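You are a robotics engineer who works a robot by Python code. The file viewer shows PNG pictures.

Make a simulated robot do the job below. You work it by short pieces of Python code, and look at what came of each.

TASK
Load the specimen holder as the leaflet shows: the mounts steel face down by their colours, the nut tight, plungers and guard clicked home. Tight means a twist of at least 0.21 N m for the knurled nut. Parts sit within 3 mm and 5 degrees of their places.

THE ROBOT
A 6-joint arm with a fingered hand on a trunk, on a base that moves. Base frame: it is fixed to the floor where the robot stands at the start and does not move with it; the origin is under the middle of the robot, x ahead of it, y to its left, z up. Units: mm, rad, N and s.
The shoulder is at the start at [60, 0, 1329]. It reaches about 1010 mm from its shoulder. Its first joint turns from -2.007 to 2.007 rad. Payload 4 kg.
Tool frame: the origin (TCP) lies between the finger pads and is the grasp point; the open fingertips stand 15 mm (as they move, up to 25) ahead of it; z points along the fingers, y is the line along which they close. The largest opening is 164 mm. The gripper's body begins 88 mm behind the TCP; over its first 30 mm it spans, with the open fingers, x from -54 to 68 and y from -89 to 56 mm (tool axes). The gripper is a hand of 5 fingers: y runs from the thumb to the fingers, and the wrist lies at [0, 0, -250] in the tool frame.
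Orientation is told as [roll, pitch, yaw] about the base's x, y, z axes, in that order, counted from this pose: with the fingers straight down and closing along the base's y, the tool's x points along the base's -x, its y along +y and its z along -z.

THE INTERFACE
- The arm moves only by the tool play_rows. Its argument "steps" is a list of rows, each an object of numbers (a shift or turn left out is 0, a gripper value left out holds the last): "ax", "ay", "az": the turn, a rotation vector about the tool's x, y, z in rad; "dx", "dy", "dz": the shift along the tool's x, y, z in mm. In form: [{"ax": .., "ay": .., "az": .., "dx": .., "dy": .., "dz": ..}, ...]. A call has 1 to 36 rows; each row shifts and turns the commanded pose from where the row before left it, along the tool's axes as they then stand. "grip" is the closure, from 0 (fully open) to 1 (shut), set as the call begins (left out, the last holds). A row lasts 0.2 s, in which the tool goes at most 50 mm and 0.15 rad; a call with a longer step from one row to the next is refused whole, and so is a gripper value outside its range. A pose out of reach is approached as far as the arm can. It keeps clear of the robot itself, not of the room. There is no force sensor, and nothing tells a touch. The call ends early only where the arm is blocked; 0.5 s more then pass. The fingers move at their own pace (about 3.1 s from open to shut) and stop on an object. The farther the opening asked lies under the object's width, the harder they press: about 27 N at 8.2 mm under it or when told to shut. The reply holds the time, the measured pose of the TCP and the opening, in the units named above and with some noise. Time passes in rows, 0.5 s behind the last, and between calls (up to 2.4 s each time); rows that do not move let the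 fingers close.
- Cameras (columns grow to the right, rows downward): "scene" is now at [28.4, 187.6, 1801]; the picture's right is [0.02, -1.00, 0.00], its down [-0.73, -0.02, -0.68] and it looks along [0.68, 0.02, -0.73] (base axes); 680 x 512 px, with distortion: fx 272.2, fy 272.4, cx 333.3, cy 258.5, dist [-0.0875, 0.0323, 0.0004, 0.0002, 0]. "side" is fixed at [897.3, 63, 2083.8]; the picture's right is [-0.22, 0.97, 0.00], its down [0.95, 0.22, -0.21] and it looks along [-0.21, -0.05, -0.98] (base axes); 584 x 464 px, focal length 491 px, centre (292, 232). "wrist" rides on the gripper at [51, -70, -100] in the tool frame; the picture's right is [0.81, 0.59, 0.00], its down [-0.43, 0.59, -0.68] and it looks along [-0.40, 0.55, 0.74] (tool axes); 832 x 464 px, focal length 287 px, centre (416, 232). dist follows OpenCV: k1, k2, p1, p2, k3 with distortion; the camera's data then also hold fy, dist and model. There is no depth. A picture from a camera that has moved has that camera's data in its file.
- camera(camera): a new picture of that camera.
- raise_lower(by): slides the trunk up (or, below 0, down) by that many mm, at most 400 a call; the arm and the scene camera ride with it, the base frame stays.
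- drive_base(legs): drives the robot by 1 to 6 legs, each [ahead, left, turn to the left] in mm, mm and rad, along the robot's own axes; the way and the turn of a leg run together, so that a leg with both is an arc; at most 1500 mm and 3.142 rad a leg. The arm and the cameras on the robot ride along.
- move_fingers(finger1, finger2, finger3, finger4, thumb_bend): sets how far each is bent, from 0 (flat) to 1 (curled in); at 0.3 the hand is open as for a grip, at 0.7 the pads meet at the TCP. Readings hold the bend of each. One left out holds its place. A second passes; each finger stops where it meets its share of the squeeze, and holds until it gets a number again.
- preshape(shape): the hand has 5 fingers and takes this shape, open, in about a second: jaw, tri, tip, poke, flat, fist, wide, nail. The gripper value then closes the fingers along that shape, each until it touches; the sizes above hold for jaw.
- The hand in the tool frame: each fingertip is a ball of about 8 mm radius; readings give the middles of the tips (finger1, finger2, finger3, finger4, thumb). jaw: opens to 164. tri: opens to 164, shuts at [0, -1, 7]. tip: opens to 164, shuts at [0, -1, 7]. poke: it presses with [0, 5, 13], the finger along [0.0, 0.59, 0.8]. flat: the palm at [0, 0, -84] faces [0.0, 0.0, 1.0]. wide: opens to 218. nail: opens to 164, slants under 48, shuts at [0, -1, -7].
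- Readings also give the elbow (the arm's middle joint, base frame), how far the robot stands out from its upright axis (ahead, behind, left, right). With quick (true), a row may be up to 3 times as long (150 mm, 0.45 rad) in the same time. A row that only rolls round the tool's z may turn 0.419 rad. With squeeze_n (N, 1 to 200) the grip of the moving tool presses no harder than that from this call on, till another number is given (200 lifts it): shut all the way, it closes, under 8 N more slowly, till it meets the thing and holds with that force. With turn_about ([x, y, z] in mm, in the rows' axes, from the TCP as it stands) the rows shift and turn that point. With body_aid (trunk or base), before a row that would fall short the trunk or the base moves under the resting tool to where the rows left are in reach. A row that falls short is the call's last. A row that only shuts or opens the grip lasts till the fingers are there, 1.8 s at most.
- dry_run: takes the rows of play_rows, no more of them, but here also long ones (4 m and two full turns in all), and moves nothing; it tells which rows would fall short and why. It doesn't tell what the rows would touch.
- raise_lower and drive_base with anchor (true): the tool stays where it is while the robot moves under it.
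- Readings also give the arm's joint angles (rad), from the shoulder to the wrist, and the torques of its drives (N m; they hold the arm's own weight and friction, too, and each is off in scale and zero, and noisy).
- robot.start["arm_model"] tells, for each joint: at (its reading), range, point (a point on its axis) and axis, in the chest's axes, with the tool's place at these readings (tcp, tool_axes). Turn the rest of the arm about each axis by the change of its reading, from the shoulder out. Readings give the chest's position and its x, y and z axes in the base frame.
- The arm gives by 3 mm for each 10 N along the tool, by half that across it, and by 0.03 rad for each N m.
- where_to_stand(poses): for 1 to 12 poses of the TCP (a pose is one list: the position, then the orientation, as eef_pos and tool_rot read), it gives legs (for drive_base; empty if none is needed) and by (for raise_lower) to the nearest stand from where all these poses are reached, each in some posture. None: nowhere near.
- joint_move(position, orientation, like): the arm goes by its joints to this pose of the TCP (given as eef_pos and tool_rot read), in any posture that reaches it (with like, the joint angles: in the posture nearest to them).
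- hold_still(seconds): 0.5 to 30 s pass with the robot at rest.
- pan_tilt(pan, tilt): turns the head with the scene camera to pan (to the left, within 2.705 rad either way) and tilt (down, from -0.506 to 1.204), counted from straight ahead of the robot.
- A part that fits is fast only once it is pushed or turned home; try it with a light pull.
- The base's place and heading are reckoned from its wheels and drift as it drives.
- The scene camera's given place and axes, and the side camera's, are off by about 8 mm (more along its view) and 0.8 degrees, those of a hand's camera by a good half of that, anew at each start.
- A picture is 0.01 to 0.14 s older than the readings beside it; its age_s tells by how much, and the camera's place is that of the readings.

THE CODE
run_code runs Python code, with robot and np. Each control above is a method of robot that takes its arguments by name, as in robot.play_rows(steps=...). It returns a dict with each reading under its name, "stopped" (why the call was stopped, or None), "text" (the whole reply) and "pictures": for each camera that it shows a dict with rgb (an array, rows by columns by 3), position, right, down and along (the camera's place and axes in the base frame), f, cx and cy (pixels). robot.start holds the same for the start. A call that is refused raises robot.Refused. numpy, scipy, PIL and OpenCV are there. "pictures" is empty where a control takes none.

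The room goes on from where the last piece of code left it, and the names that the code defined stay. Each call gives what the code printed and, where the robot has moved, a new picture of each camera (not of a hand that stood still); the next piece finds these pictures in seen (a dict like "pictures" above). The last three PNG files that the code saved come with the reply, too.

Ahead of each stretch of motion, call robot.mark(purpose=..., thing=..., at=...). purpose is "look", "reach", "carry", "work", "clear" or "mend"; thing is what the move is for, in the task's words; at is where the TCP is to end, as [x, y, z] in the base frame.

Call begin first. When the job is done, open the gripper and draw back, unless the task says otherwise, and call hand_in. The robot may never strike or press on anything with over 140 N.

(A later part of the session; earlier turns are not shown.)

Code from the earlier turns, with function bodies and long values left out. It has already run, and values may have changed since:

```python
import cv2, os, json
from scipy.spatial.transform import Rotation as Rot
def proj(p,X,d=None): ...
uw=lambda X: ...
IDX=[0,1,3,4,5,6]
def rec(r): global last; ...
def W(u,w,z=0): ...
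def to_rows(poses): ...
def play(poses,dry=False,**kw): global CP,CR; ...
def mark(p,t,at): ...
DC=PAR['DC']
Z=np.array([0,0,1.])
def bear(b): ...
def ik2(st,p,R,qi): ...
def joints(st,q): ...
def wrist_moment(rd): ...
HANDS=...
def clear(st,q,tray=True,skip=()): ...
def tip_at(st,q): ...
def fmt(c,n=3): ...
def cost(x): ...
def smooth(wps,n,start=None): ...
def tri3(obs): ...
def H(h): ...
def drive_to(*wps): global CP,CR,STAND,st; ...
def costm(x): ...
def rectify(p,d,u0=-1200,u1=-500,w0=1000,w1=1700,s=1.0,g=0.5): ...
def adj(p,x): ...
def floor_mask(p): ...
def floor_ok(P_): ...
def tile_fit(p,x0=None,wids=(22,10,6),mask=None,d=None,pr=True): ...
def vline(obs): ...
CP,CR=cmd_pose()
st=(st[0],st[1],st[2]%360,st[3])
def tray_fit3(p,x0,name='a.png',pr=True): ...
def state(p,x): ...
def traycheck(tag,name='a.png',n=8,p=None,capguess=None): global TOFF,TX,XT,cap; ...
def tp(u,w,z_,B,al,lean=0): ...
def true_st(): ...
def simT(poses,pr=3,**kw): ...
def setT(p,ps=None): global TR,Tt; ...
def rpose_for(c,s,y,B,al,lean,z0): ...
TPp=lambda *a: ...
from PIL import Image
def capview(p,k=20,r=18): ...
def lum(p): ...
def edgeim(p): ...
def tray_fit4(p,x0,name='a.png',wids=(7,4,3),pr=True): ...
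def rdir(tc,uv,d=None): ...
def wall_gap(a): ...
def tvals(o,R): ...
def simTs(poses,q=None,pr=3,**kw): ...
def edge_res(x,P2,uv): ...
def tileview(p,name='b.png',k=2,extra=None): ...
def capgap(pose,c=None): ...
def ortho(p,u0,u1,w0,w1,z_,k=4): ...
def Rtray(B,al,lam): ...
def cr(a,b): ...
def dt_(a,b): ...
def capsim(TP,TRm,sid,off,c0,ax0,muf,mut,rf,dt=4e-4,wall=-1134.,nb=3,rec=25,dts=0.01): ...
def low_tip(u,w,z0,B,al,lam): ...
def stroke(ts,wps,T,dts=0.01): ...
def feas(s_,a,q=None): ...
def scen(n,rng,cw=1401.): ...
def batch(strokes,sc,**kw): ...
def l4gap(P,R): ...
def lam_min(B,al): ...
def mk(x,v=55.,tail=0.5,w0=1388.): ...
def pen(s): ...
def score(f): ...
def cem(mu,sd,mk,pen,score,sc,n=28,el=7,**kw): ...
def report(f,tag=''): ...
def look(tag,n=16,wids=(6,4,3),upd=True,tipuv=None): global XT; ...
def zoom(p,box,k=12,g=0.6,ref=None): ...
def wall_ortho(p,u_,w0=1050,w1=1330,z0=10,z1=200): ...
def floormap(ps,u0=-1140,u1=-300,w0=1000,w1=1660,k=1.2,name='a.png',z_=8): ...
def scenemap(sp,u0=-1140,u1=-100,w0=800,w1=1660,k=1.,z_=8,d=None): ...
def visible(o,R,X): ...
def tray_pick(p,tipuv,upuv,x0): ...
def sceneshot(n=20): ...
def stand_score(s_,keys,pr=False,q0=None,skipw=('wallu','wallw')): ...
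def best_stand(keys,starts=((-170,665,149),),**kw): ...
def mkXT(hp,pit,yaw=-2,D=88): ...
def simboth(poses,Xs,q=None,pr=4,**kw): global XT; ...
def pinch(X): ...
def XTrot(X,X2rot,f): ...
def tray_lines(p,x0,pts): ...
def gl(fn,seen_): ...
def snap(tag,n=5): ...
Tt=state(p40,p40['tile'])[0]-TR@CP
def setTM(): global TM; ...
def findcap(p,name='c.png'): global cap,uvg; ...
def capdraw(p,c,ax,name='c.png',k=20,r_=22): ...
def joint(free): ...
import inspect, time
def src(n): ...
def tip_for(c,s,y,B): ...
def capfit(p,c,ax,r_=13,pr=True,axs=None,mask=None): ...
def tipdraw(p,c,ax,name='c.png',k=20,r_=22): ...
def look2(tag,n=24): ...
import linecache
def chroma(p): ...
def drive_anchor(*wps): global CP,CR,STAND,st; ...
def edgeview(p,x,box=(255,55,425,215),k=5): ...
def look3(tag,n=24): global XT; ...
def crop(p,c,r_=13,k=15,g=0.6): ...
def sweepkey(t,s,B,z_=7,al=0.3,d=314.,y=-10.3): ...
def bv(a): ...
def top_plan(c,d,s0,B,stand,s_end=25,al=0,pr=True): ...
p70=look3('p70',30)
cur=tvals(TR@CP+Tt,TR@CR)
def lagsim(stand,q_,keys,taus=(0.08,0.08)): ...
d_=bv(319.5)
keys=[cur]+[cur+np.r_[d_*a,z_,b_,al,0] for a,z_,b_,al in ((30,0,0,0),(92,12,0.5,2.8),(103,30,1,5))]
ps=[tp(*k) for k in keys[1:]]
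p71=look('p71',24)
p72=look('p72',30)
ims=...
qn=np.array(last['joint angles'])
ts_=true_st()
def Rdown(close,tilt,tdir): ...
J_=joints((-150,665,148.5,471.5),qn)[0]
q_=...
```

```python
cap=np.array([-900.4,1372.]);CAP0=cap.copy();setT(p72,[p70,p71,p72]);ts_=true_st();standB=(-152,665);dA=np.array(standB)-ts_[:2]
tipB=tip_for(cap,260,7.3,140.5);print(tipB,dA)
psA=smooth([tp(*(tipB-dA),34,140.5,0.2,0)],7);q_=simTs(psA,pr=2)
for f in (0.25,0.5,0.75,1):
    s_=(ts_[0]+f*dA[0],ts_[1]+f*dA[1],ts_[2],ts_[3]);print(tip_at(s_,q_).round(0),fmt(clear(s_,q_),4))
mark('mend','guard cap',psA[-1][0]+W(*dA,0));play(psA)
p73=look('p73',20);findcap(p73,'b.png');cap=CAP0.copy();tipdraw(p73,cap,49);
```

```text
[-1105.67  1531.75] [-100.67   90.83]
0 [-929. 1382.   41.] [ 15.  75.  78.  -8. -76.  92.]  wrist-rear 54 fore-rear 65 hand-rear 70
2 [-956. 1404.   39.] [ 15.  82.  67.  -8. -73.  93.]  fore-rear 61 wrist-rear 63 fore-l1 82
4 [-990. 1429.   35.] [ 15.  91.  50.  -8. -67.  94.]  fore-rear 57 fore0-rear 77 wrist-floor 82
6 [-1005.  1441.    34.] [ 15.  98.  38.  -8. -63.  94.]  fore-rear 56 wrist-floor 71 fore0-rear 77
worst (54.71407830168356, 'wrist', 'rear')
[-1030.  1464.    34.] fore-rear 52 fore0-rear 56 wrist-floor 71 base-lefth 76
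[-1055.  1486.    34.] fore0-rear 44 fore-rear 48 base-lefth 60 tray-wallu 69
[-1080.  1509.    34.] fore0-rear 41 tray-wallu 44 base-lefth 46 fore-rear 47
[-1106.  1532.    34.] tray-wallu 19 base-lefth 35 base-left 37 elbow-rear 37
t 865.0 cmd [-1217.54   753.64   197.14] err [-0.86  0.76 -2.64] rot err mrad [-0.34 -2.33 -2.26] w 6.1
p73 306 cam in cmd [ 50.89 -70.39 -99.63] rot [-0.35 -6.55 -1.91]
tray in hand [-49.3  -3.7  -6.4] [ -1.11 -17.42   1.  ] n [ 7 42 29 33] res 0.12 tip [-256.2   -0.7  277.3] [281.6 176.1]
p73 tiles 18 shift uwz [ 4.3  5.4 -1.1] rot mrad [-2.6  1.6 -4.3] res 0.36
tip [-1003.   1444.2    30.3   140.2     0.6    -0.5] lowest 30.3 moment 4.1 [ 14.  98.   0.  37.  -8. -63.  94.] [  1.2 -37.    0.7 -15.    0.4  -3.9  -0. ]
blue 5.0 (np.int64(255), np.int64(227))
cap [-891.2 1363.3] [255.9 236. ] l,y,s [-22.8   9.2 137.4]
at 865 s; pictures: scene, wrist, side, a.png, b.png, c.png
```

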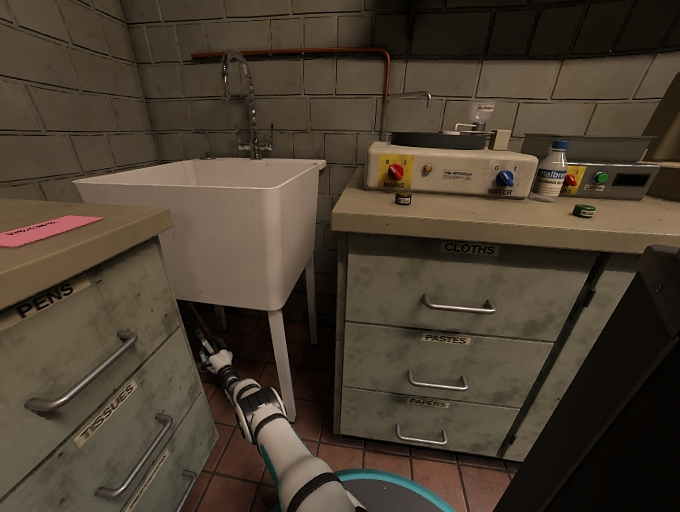

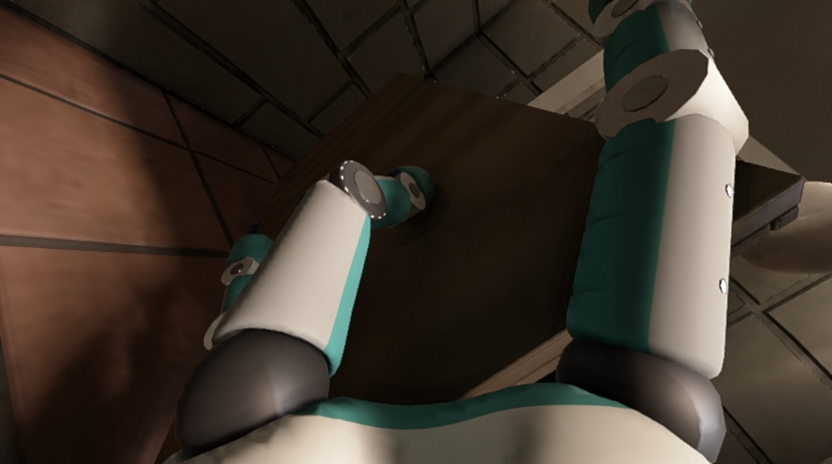

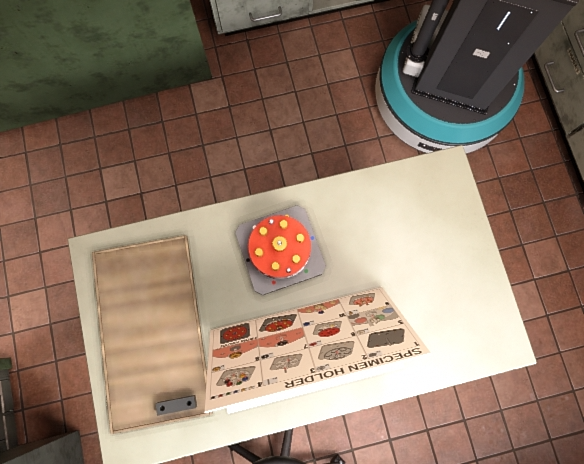

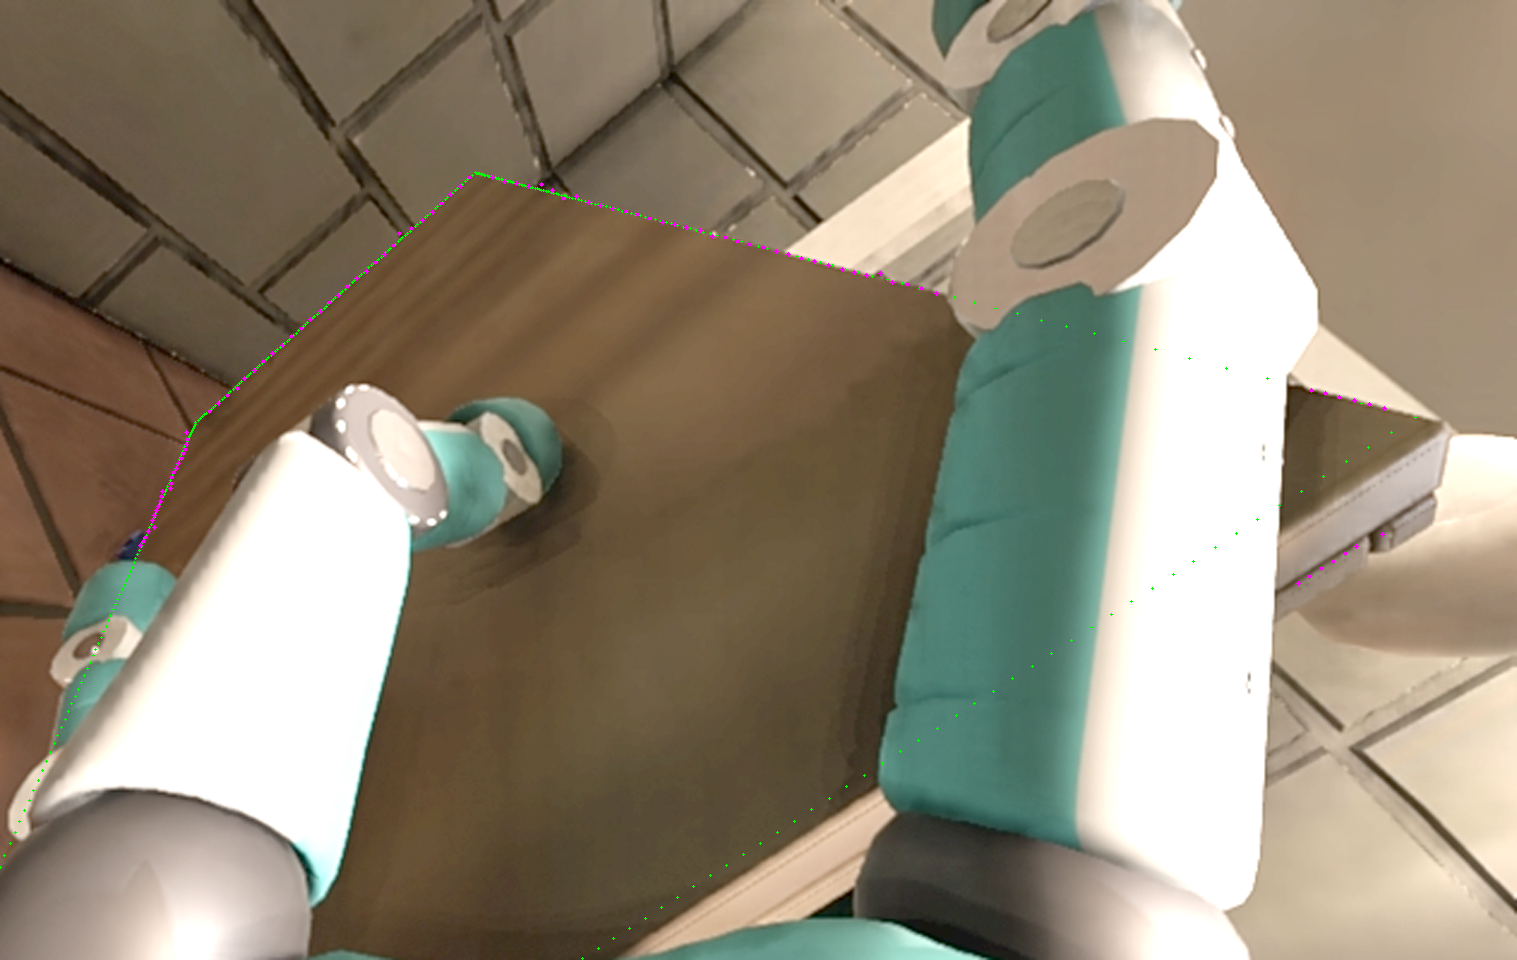

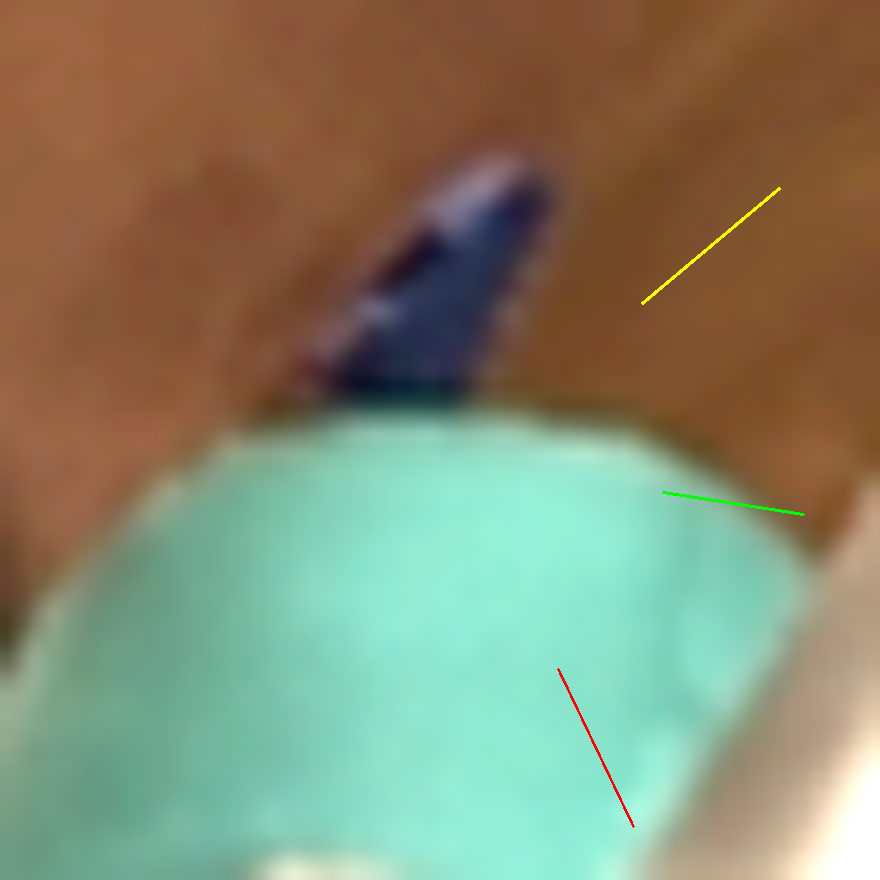

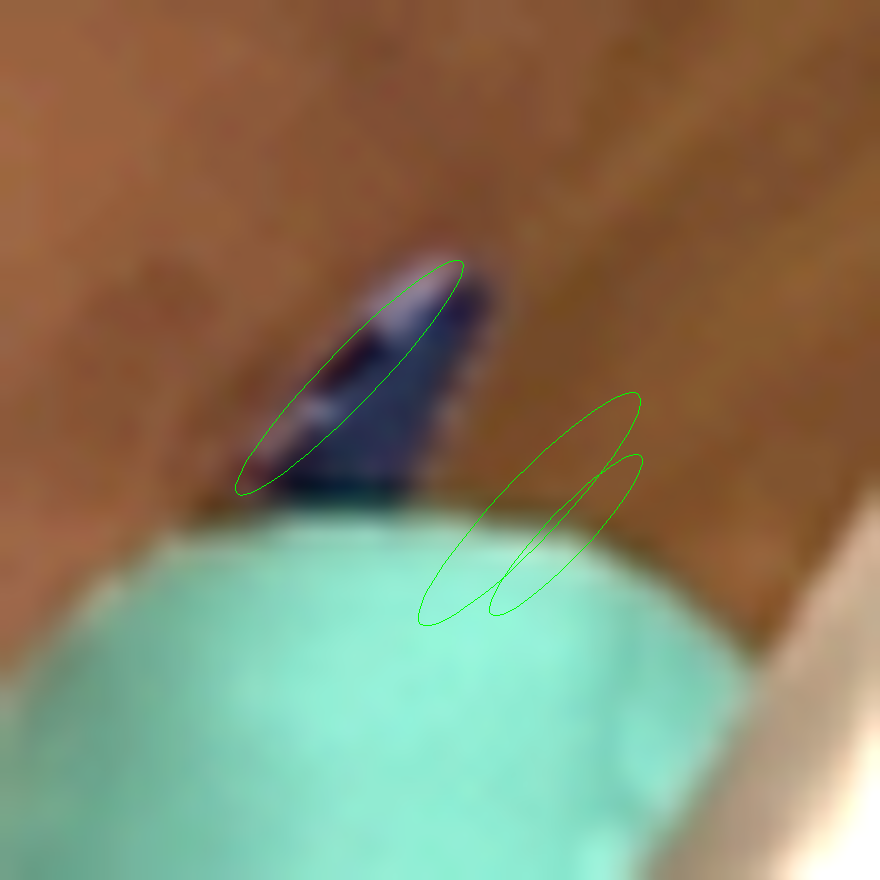

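```python
cap=np.array([-900.7,1372.]);v=p73['tv'];dA=tip_for(cap,260,7.3,v[3])-v[:2];print(dA,np.array(st[:2])+dA)
r=drive_to((st[0]+dA[0],st[1]+dA[1],st[2]))
p74=look('p74',24);v=p74['tv'];print('cap top l,y,s',(Rtray(*v[3:]).T@(np.r_[cap,17.9]-v[:3])).round(1));tileview(p74)
```

```text
[-102.09   88.7 ] [-153.75  662.35]
stand [-152.9  661.4  148.6  472.6] t 867.0
p74 307 cam in cmd [  52.32  -69.7  -100.49] rot [-0.62 -4.13  0.68]
tray in hand [-49.7  -3.8  -6. ] [ -1.14 -17.3    0.8 ] n [ 8 41 29 33] res 0.25 tip [-256.     0.1  278.2] [282.3 176.1]
p74 tiles 15 shift uwz [ 4.5  4.2 -0.5] rot mrad [-1.   1.9 -4.8] res 0.43
tip [-1103.3  1533.6    30.2   140.      0.5    -0.7] lowest 30.2 moment 3.99 [ 14.  98.   0.  38.  -8. -63.  94.] [  1.1 -36.    0.6 -15.4   0.4  -3.8   0.1]
cap top l,y,s [-14.4   6.2 259. ]
at 867 s; pictures: scene, wrist, side, a.png, b.png
```

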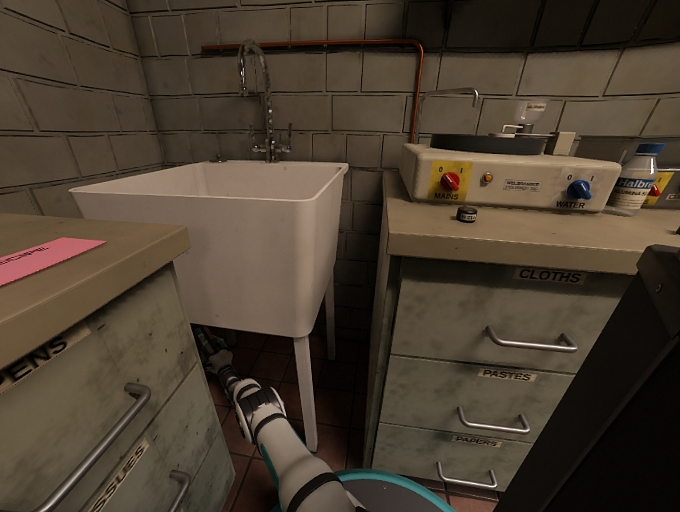

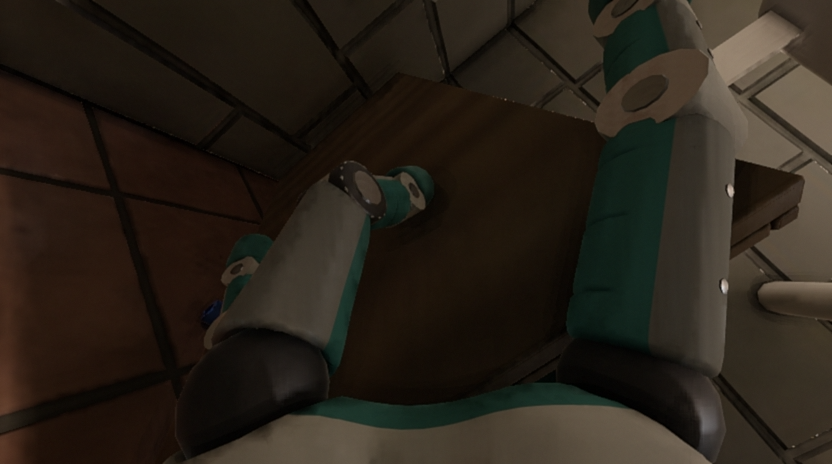

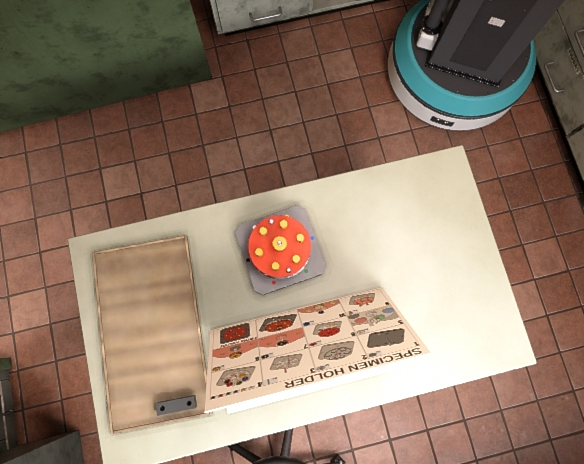

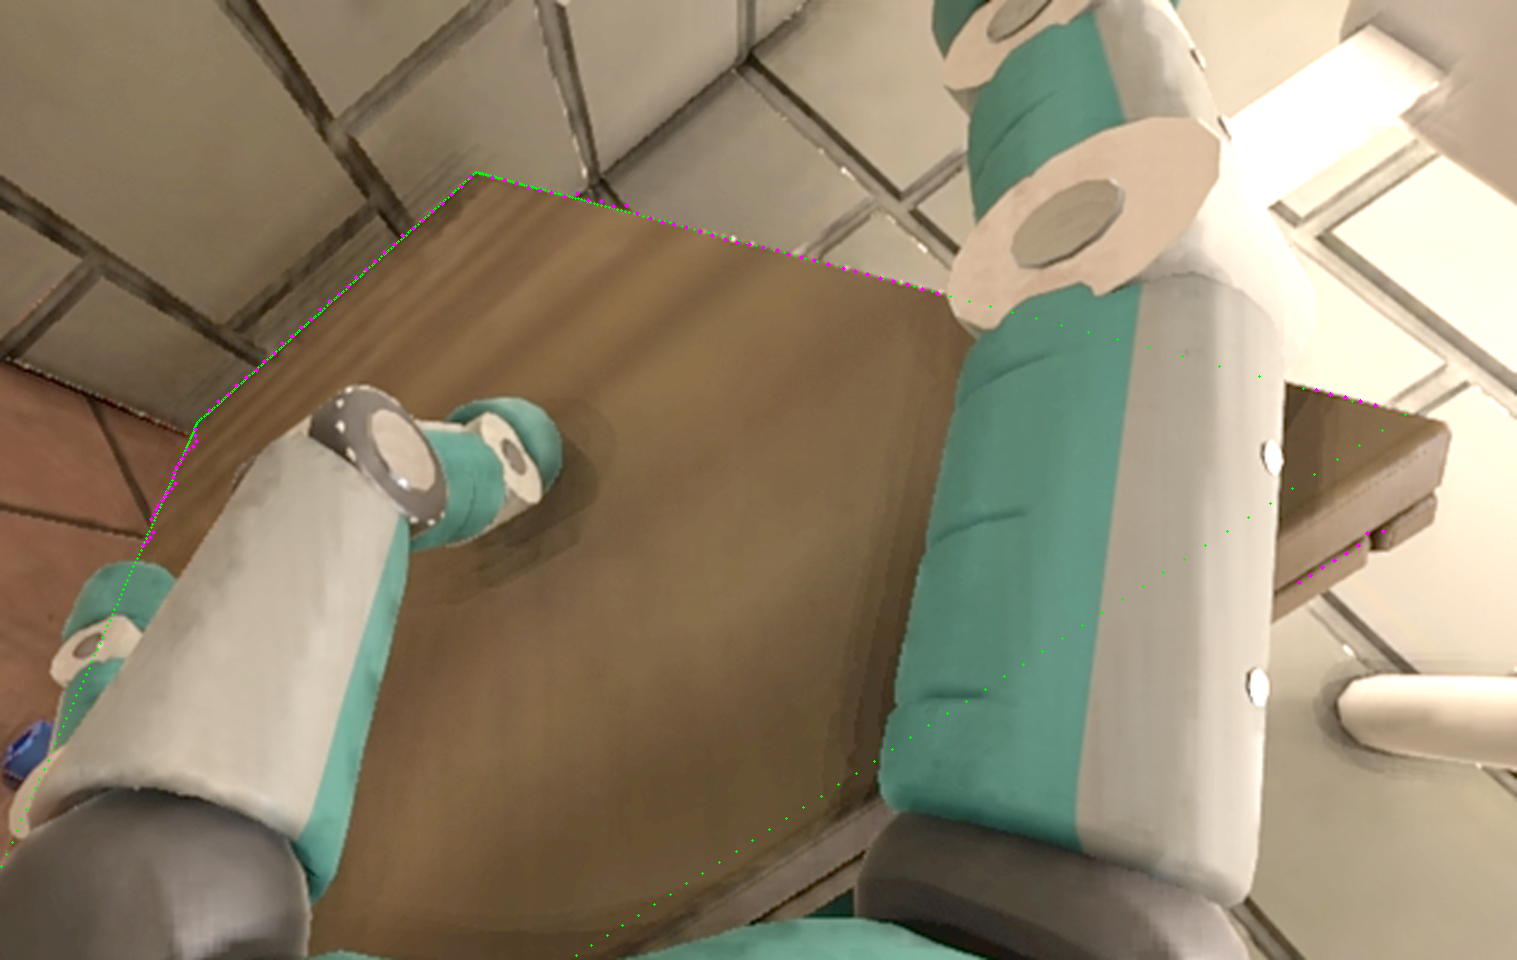

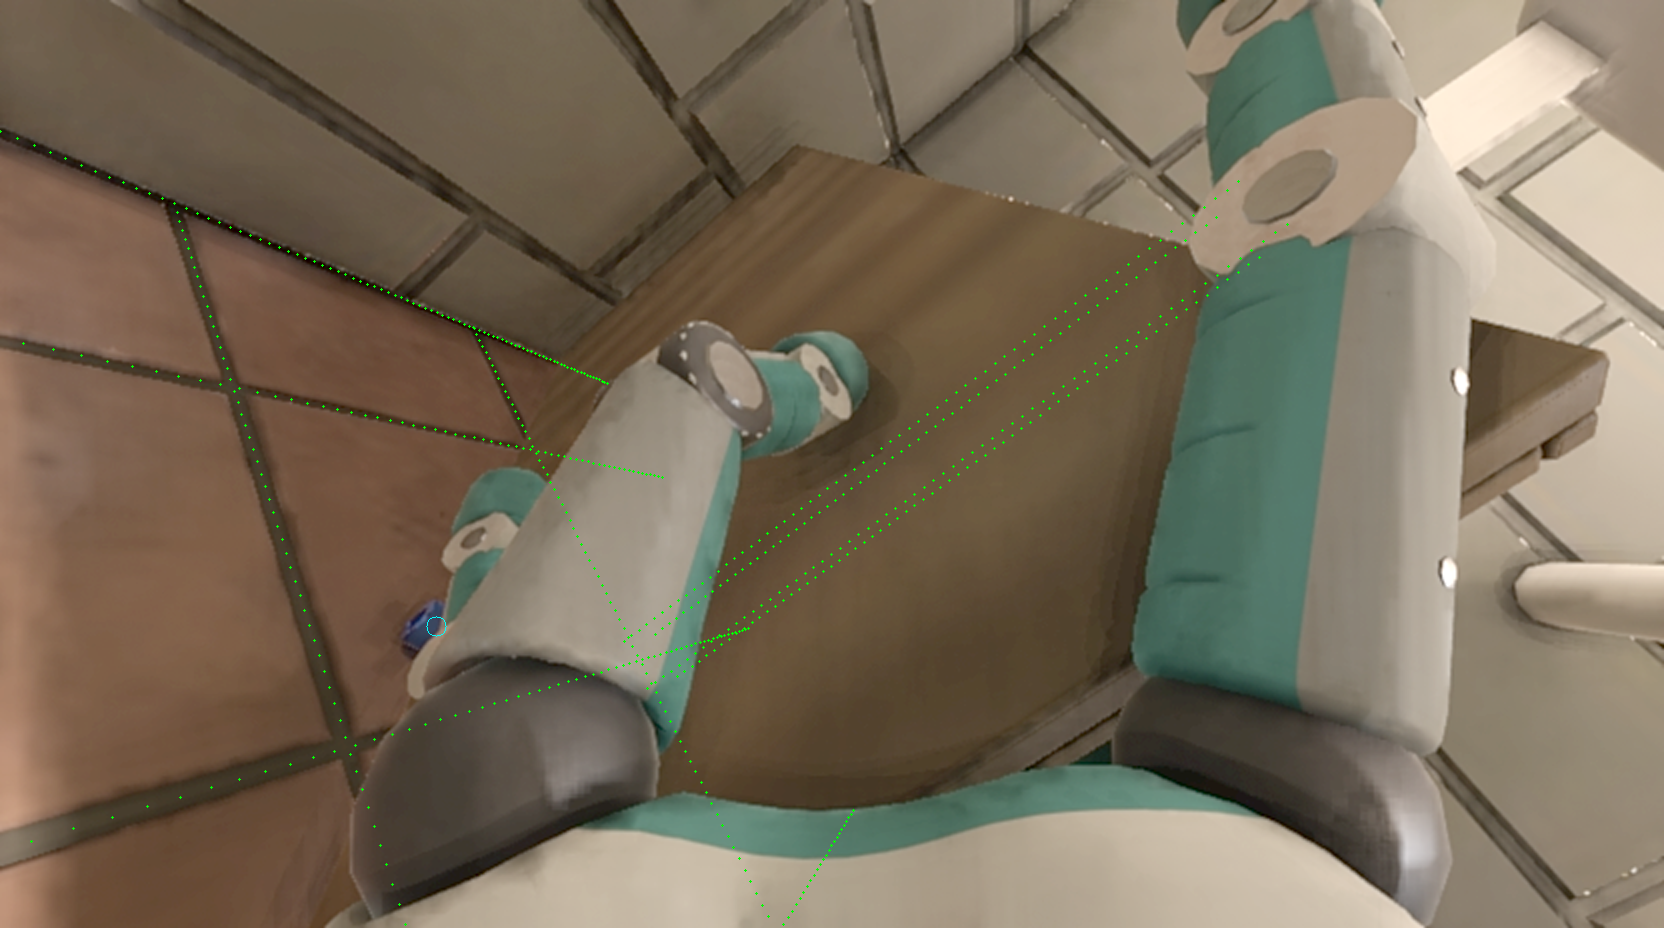

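```python
im0=capdraw(p74,cap,49,None,k=12,r_=24)
setT(p74);v=p74['tv'];t_=tip_for(cap,260,7.0,140)
ps=smooth([tp(*t_,20,140,0.5,-0.5),tp(*t_,13.2,140,0.5,-0.5)],7);simTs(ps,pr=6)
mark('mend','guard cap',ps[-1][0]);play(ps)
p75=look3('p75',24);v=p75['tv'];print('cap top l,y,s',(Rtray(*v[3:]).T@(np.r_[cap,17.9]-v[:3])).round(1),p74['read']['joint torques'],last['joint torques'])
Image.fromarray(np.hstack([im0,capdraw(p75,cap,49,None,k=12,r_=24)])).save('c.png')
```

```text
0 [-1103.  1534.    29.] [ 14.  99.  36.  -8. -62.  94.]  tray-wallu 19 base-lefth 36 fore0-rear 37
6 [-1104.  1534.    13.] [ 14. 104.  29.  -8. -60.  95.]  tray-wallu 18 base-lefth 36 fore0-rear 38
worst (18.742536962904296, 'tray', 'wallu')
t 868.9 cmd [-1350.1   787.4   177.8] err [-0.6  0.8  1.9] rot err mrad [ 5.59 12.24  0.8 ] w 6.4
p75 308 cam in cmd [  51.13  -70.1  -100.14] rot [ 0.53  6.79 -3.61]
tray in hand [-49.3  -3.9  -5.9] [ -1.14 -17.07   0.82] n [ 0 40 29  0] res 0.17 tip [-254.4   -0.1  279.1] [283.1 175.2]
p75 tiles 15 shift uwz [4.9 4.8 0.7] rot mrad [-1.1  2.2 -2.7] res 0.27
tip [-1107.1  1535.8    20.4   140.1    -0.4    -0.7] moment 2.49 [ 14. 105.   0.  27.  -9. -60.  95.]
cap top l,y,s [ -0.9   6.5 263.4] [1.12, -36.0, 0.57, -15.44, 0.41, -3.79, 0.07] [1.05, -30.9, 0.7, -12.32, 0.36, -2.34, -0.03]
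at 869 s; pictures: scene, wrist, side, c.png
```

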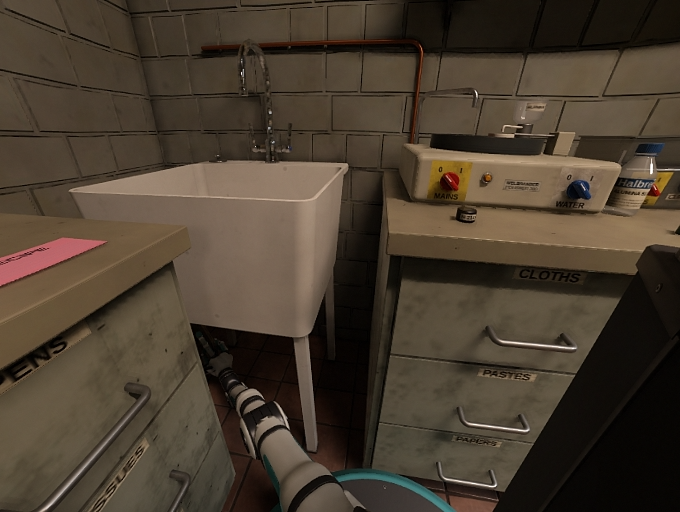

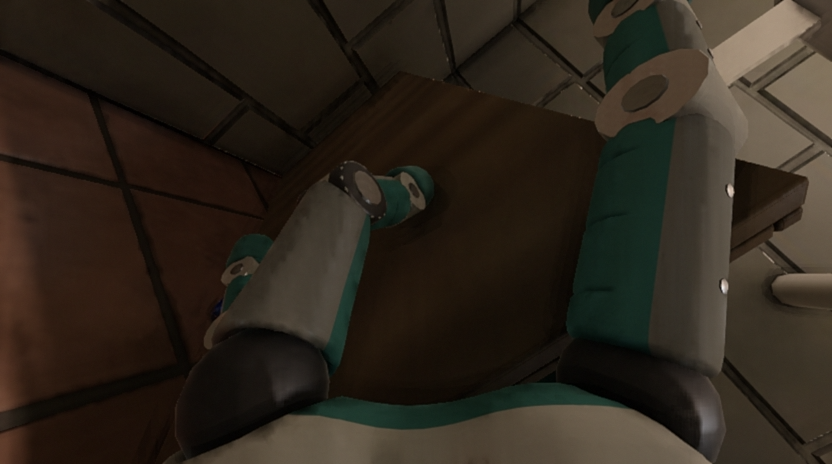

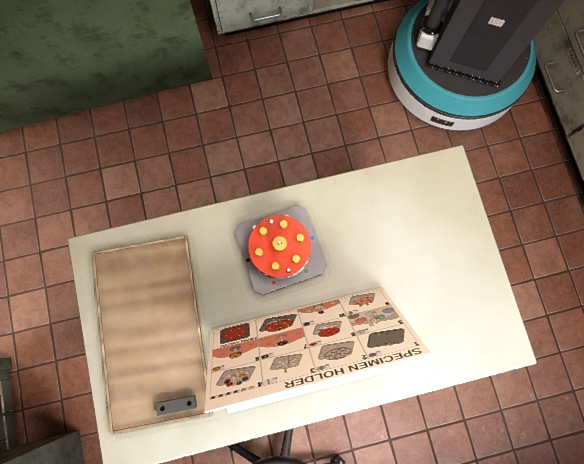

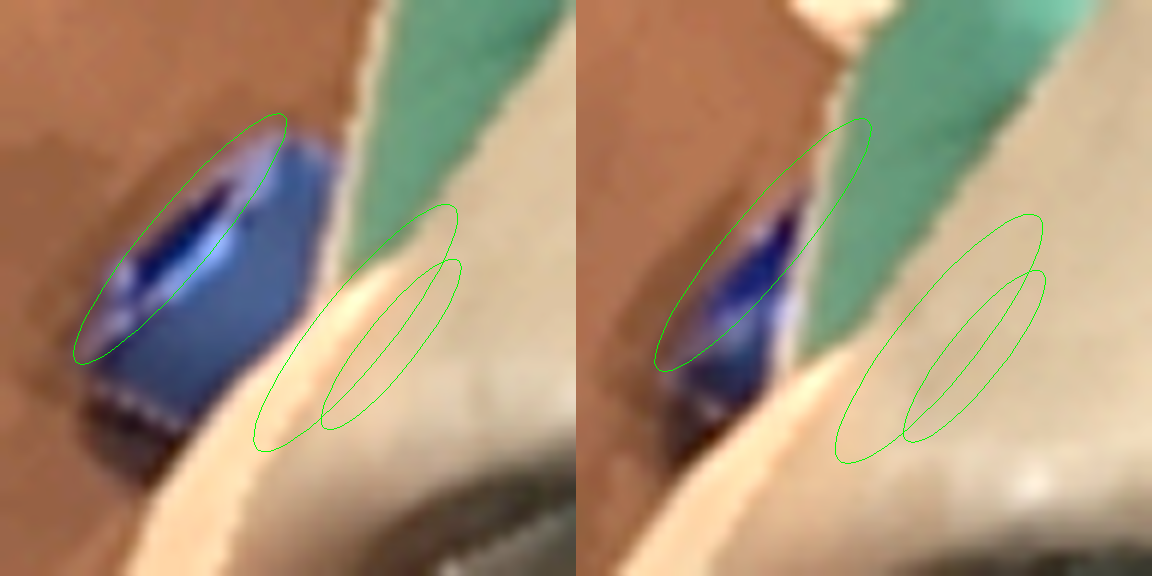

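```python
ts_=true_st();q_=np.array(last['joint angles'])
for a in (0,100,200,260,320,420):
    s_=(*(np.array(ts_[:2])+a*bv(319.8)),ts_[2],ts_[3]);print(a,tip_at(s_,q_).round(0),fmt(clear(s_,q_),3))
dT=260*bv(319.8);mark('mend','guard cap',CP+W(*dT,0))
r=drive_to((st[0]+dT[0],st[1]+dT[1],st[2]))
p76=look3('p76',30);v=p76['tv']
cg=cap+130*bv(319);print(cg,'cap top l,y,s',(Rtray(*v[3:]).T@(np.r_[cg,17.9]-v[:3])).round(1))
tipdraw(p76,cg,49);
```

```text
0 [-1109.  1538.    28.] tray-wallu 17 base-lefth 36 fore0-rear 38
100 [-1032.  1473.    28.] fore-rear 54 wrist-floor 56 fore0-rear 62
200 [-956. 1409.   28.] wrist-floor 56 wrist-rear 67 fore-rear 69
260 [-910. 1370.   28.] wrist-floor 56 wrist-l1 57 wrist-rear 63
320 [-864. 1331.   28.] hand-rear 32 wrist-floor 56 hand-l1 65
420 [-788. 1267.   28.] hand-rear 46 hand-l1 55 wrist-floor 56
stand [ 44.8 498.8 149.3 471.8] t 871.3
p76 309 cam in cmd [  53.3   -69.25 -100.72] rot [-0.77 -5.47 -1.51]
tray in hand [-49.3  -3.9  -5.9] [ -2.36 -16.44  -0.57] n [ 0 35  8  0] res 0.38 tip [-251.3   10.3  281.1] [290.5 178.2]
p76 tiles 34 shift uwz [ 0.4  3.4 -1.2] rot mrad [-2.   1.9 -3.8] res 0.29
tip [-915.8 1371.    19.2  139.2   -0.4   -1.7] moment 2.81 [ 14. 103.   0.  29.  -8. -60.  95.]
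[-802.59 1286.71] cap top l,y,s [ -0.6  10.1 140.8]
at 871 s; pictures: scene, wrist, side, c.png
```

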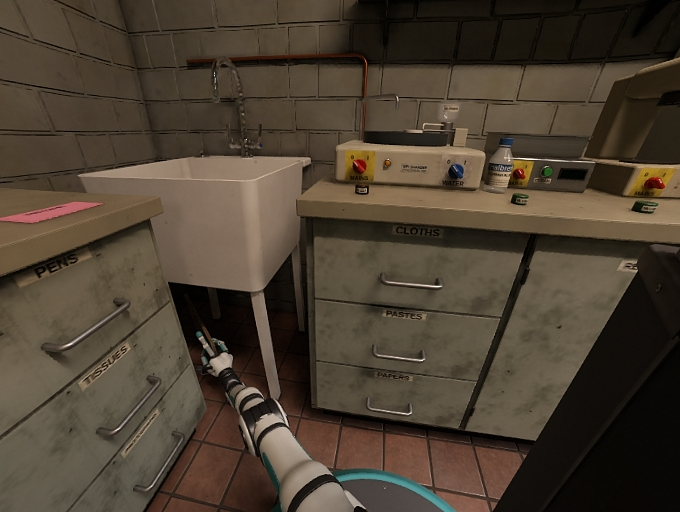

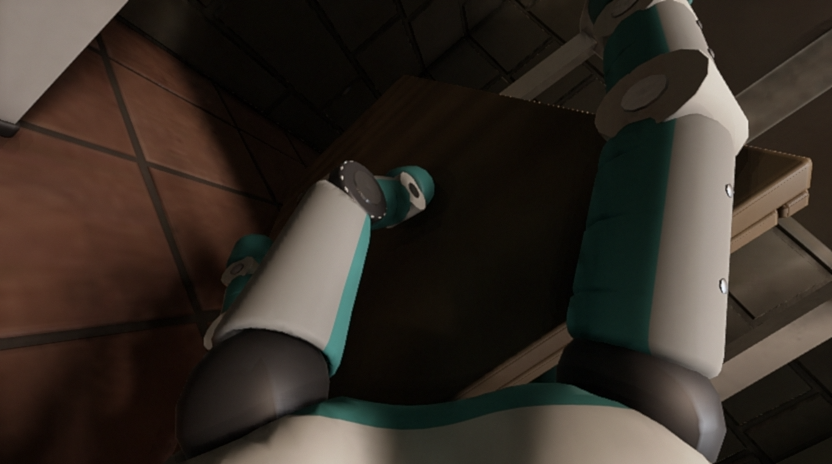

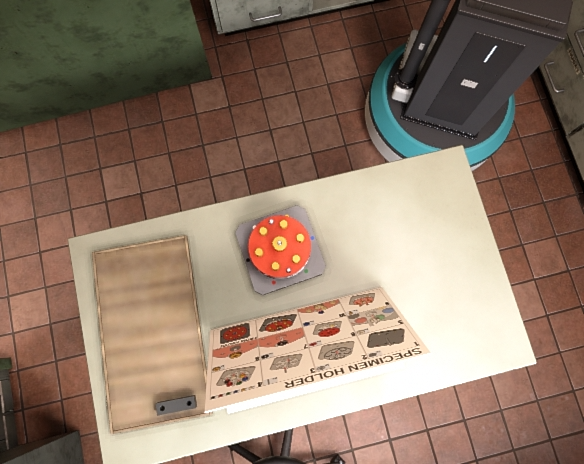

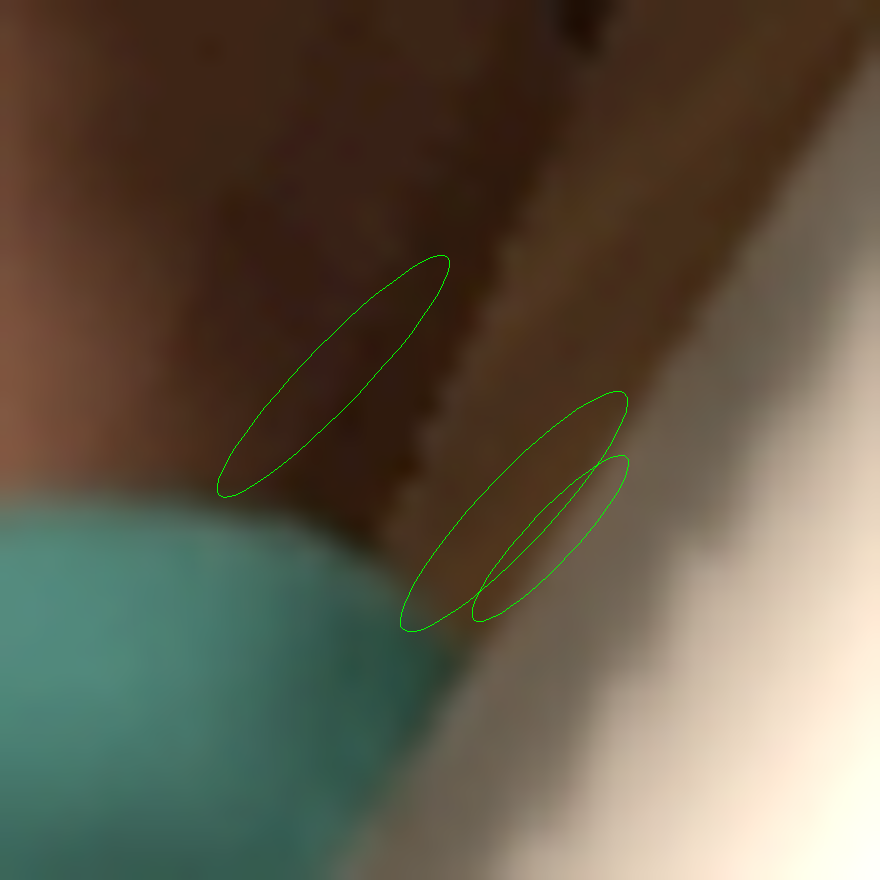

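```python
p77=snap('p77',60);p77['tile']=p76['tile']
a=p77['rgb'][140:300,200:360].astype(np.float32);a=np.clip((a/30)**0.7*200,0,255).astype(np.uint8)
b=cv2.GaussianBlur(np.log((p77['rgb'][140:300,200:360,2]+1.)/(p77['rgb'][140:300,200:360,0]+1)).astype(np.float32),(0,0),0.6);b=np.dstack([np.clip((b+1.1)*250,0,255).astype(np.uint8)]*3)
Image.fromarray(cv2.resize(np.hstack([a,b]),None,fx=5,fy=5,interpolation=cv2.INTER_CUBIC)).save('a.png')
sp=sceneshot(60);setT(p76);a=sp['rgb'][280:380,170:270];a=np.ascontiguousarray(cv2.resize(np.clip((a/40)**0.6*200,0,255).astype(np.uint8),None,fx=10,fy=10,interpolation=cv2.INTER_CUBIC))
uv=(proj(sp,((W(*cg,9)-Tt)@TR)[None],DC)[0]-[170,280])*10;cv2.circle(a,(int(uv[0]),int(uv[1])),25,(0,255,0),1);Image.fromarray(a).save('b.png')
print(last['joint torques'],p75['read']['joint torques'],wrist_moment(p77['read']))
```

```text
p77 310 cam in cmd [  53.3   -69.25 -100.72] rot [-0.77 -5.47 -1.51]
[1.39, -33.51, 1.26, -13.34, 0.39, -2.66, 0.08] [1.05, -30.9, 0.7, -12.32, 0.36, -2.34, -0.03] (array([4.16, 2.8 ]), np.float64(2.81))
at 871 s; pictures: a.png, b.png
```

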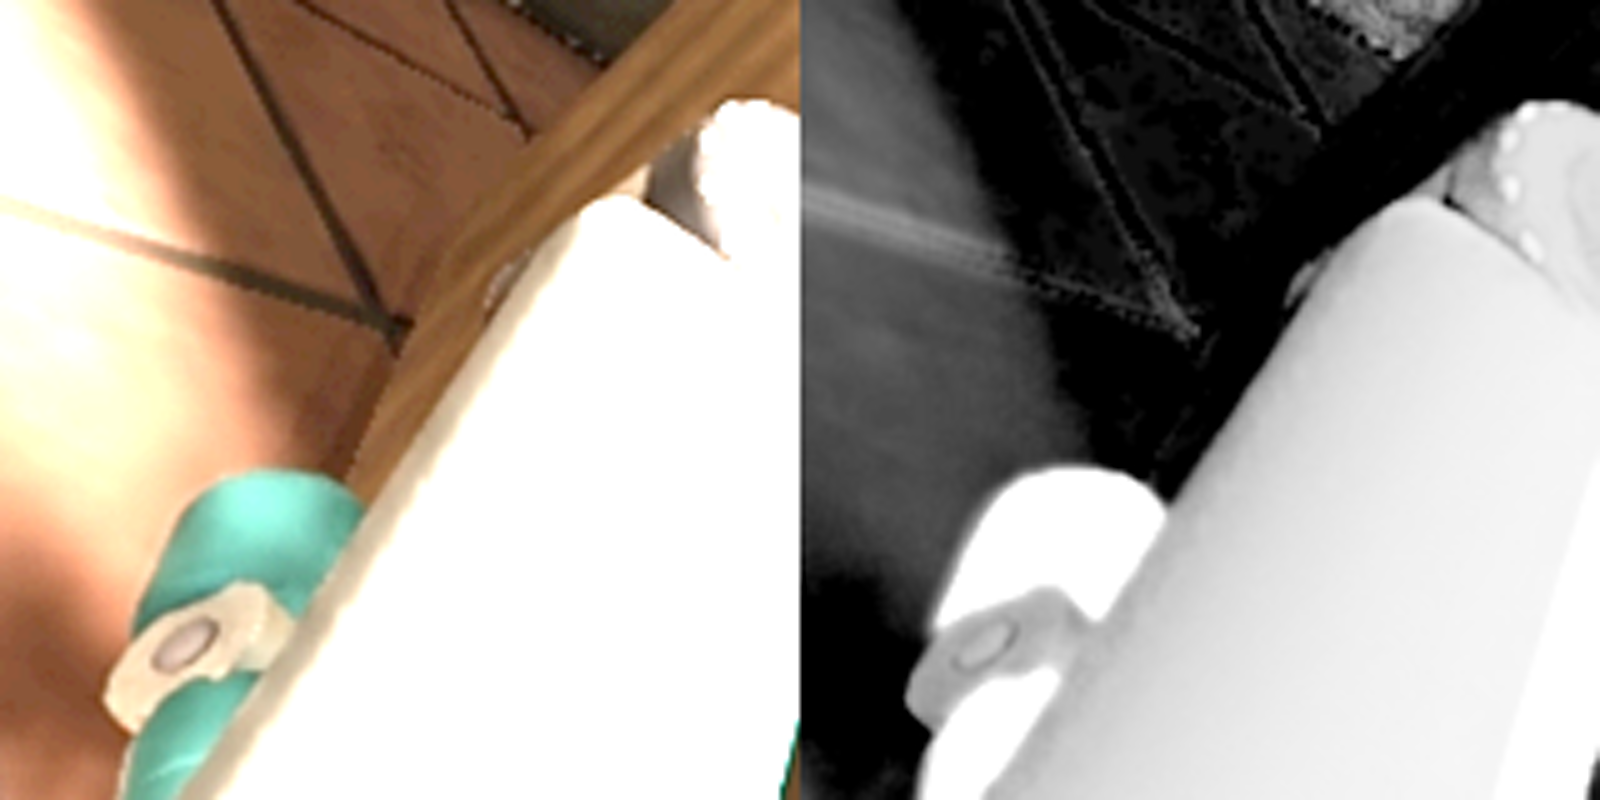

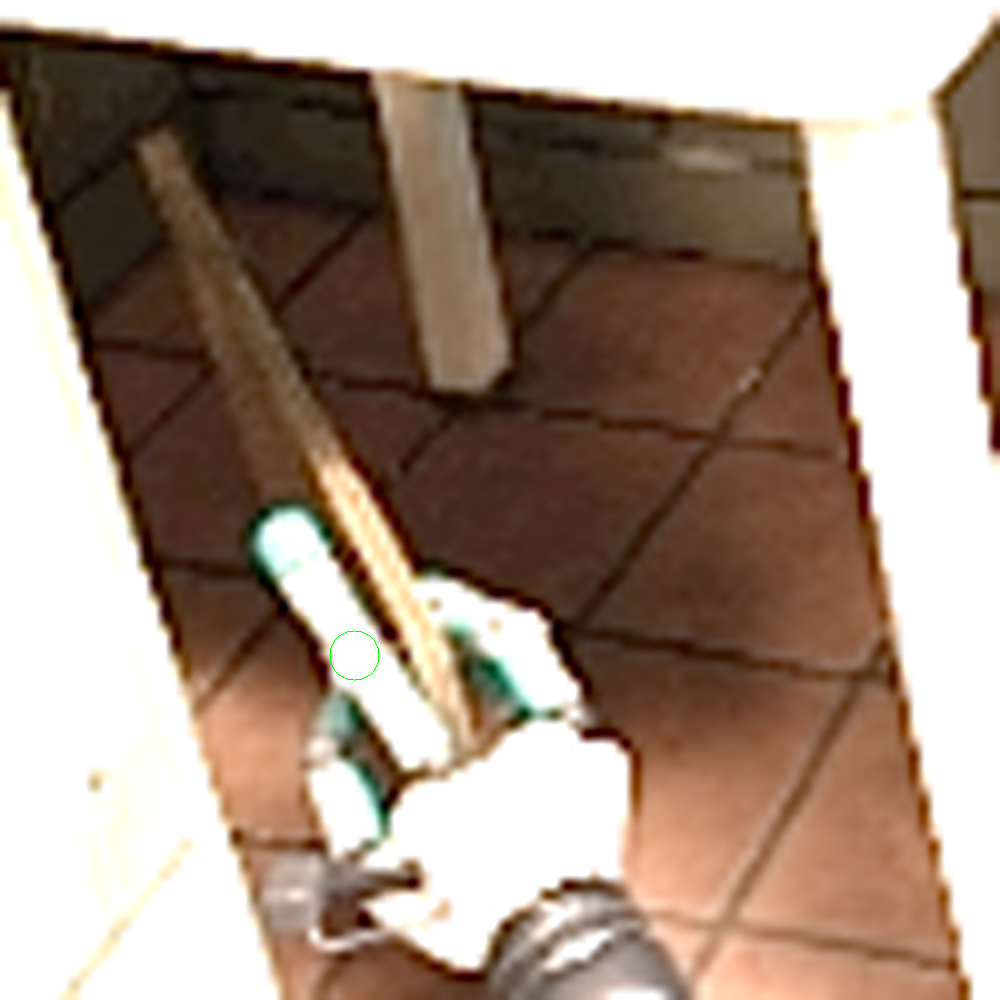

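```python
d3=W(*(14*bv(49.5)),0)
ps=smooth([(CP+d3,CR)],4);mark('mend','guard cap',ps[-1][0]);play(ps)
p78=look3('p78',40);v=p78['tv']
print(cg,'cap top l,y,s',(Rtray(*v[3:]).T@(np.r_[cg,17.9]-v[:3])).round(1))
a=p78['rgb'][140:300,200:360].astype(np.float32);a=np.clip((a/30)**0.7*200,0,255).astype(np.uint8)
Image.fromarray(cv2.resize(a,None,fx=6,fy=6,interpolation=cv2.INTER_CUBIC)).save('a.png');tipdraw(p78,cg,49);
```

```text
t 873.4 cmd [-1102.1    736.47   178.13] err [-1.1  -0.77  0.97] rot err mrad [-2.    2.01  4.21] w 6.7
p78 311 cam in cmd [  51.93  -71.99 -101.48] rot [1.71 0.28 4.19]
tray in hand [-49.9  -3.7  -6. ] [ -2.28 -15.35   0.11] n [ 0 41 18  0] res 0.72 tip [-246.6    8.2  284.8] [292.  174.4]
p78 tiles 35 shift uwz [ 1.2  6.  -1.1] rot mrad [-1.5  1.4 -4.5] res 0.27
tip [-912.9 1380.5   25.4  139.6   -1.8   -0.8] moment 2.42 [ 16. 105.   0.  26. -10. -59.  96.]
[-802.59 1286.71] cap top l,y,s [ -3.  -0. 145.]
at 873 s; pictures: scene, wrist, side, a.png, c.png
```

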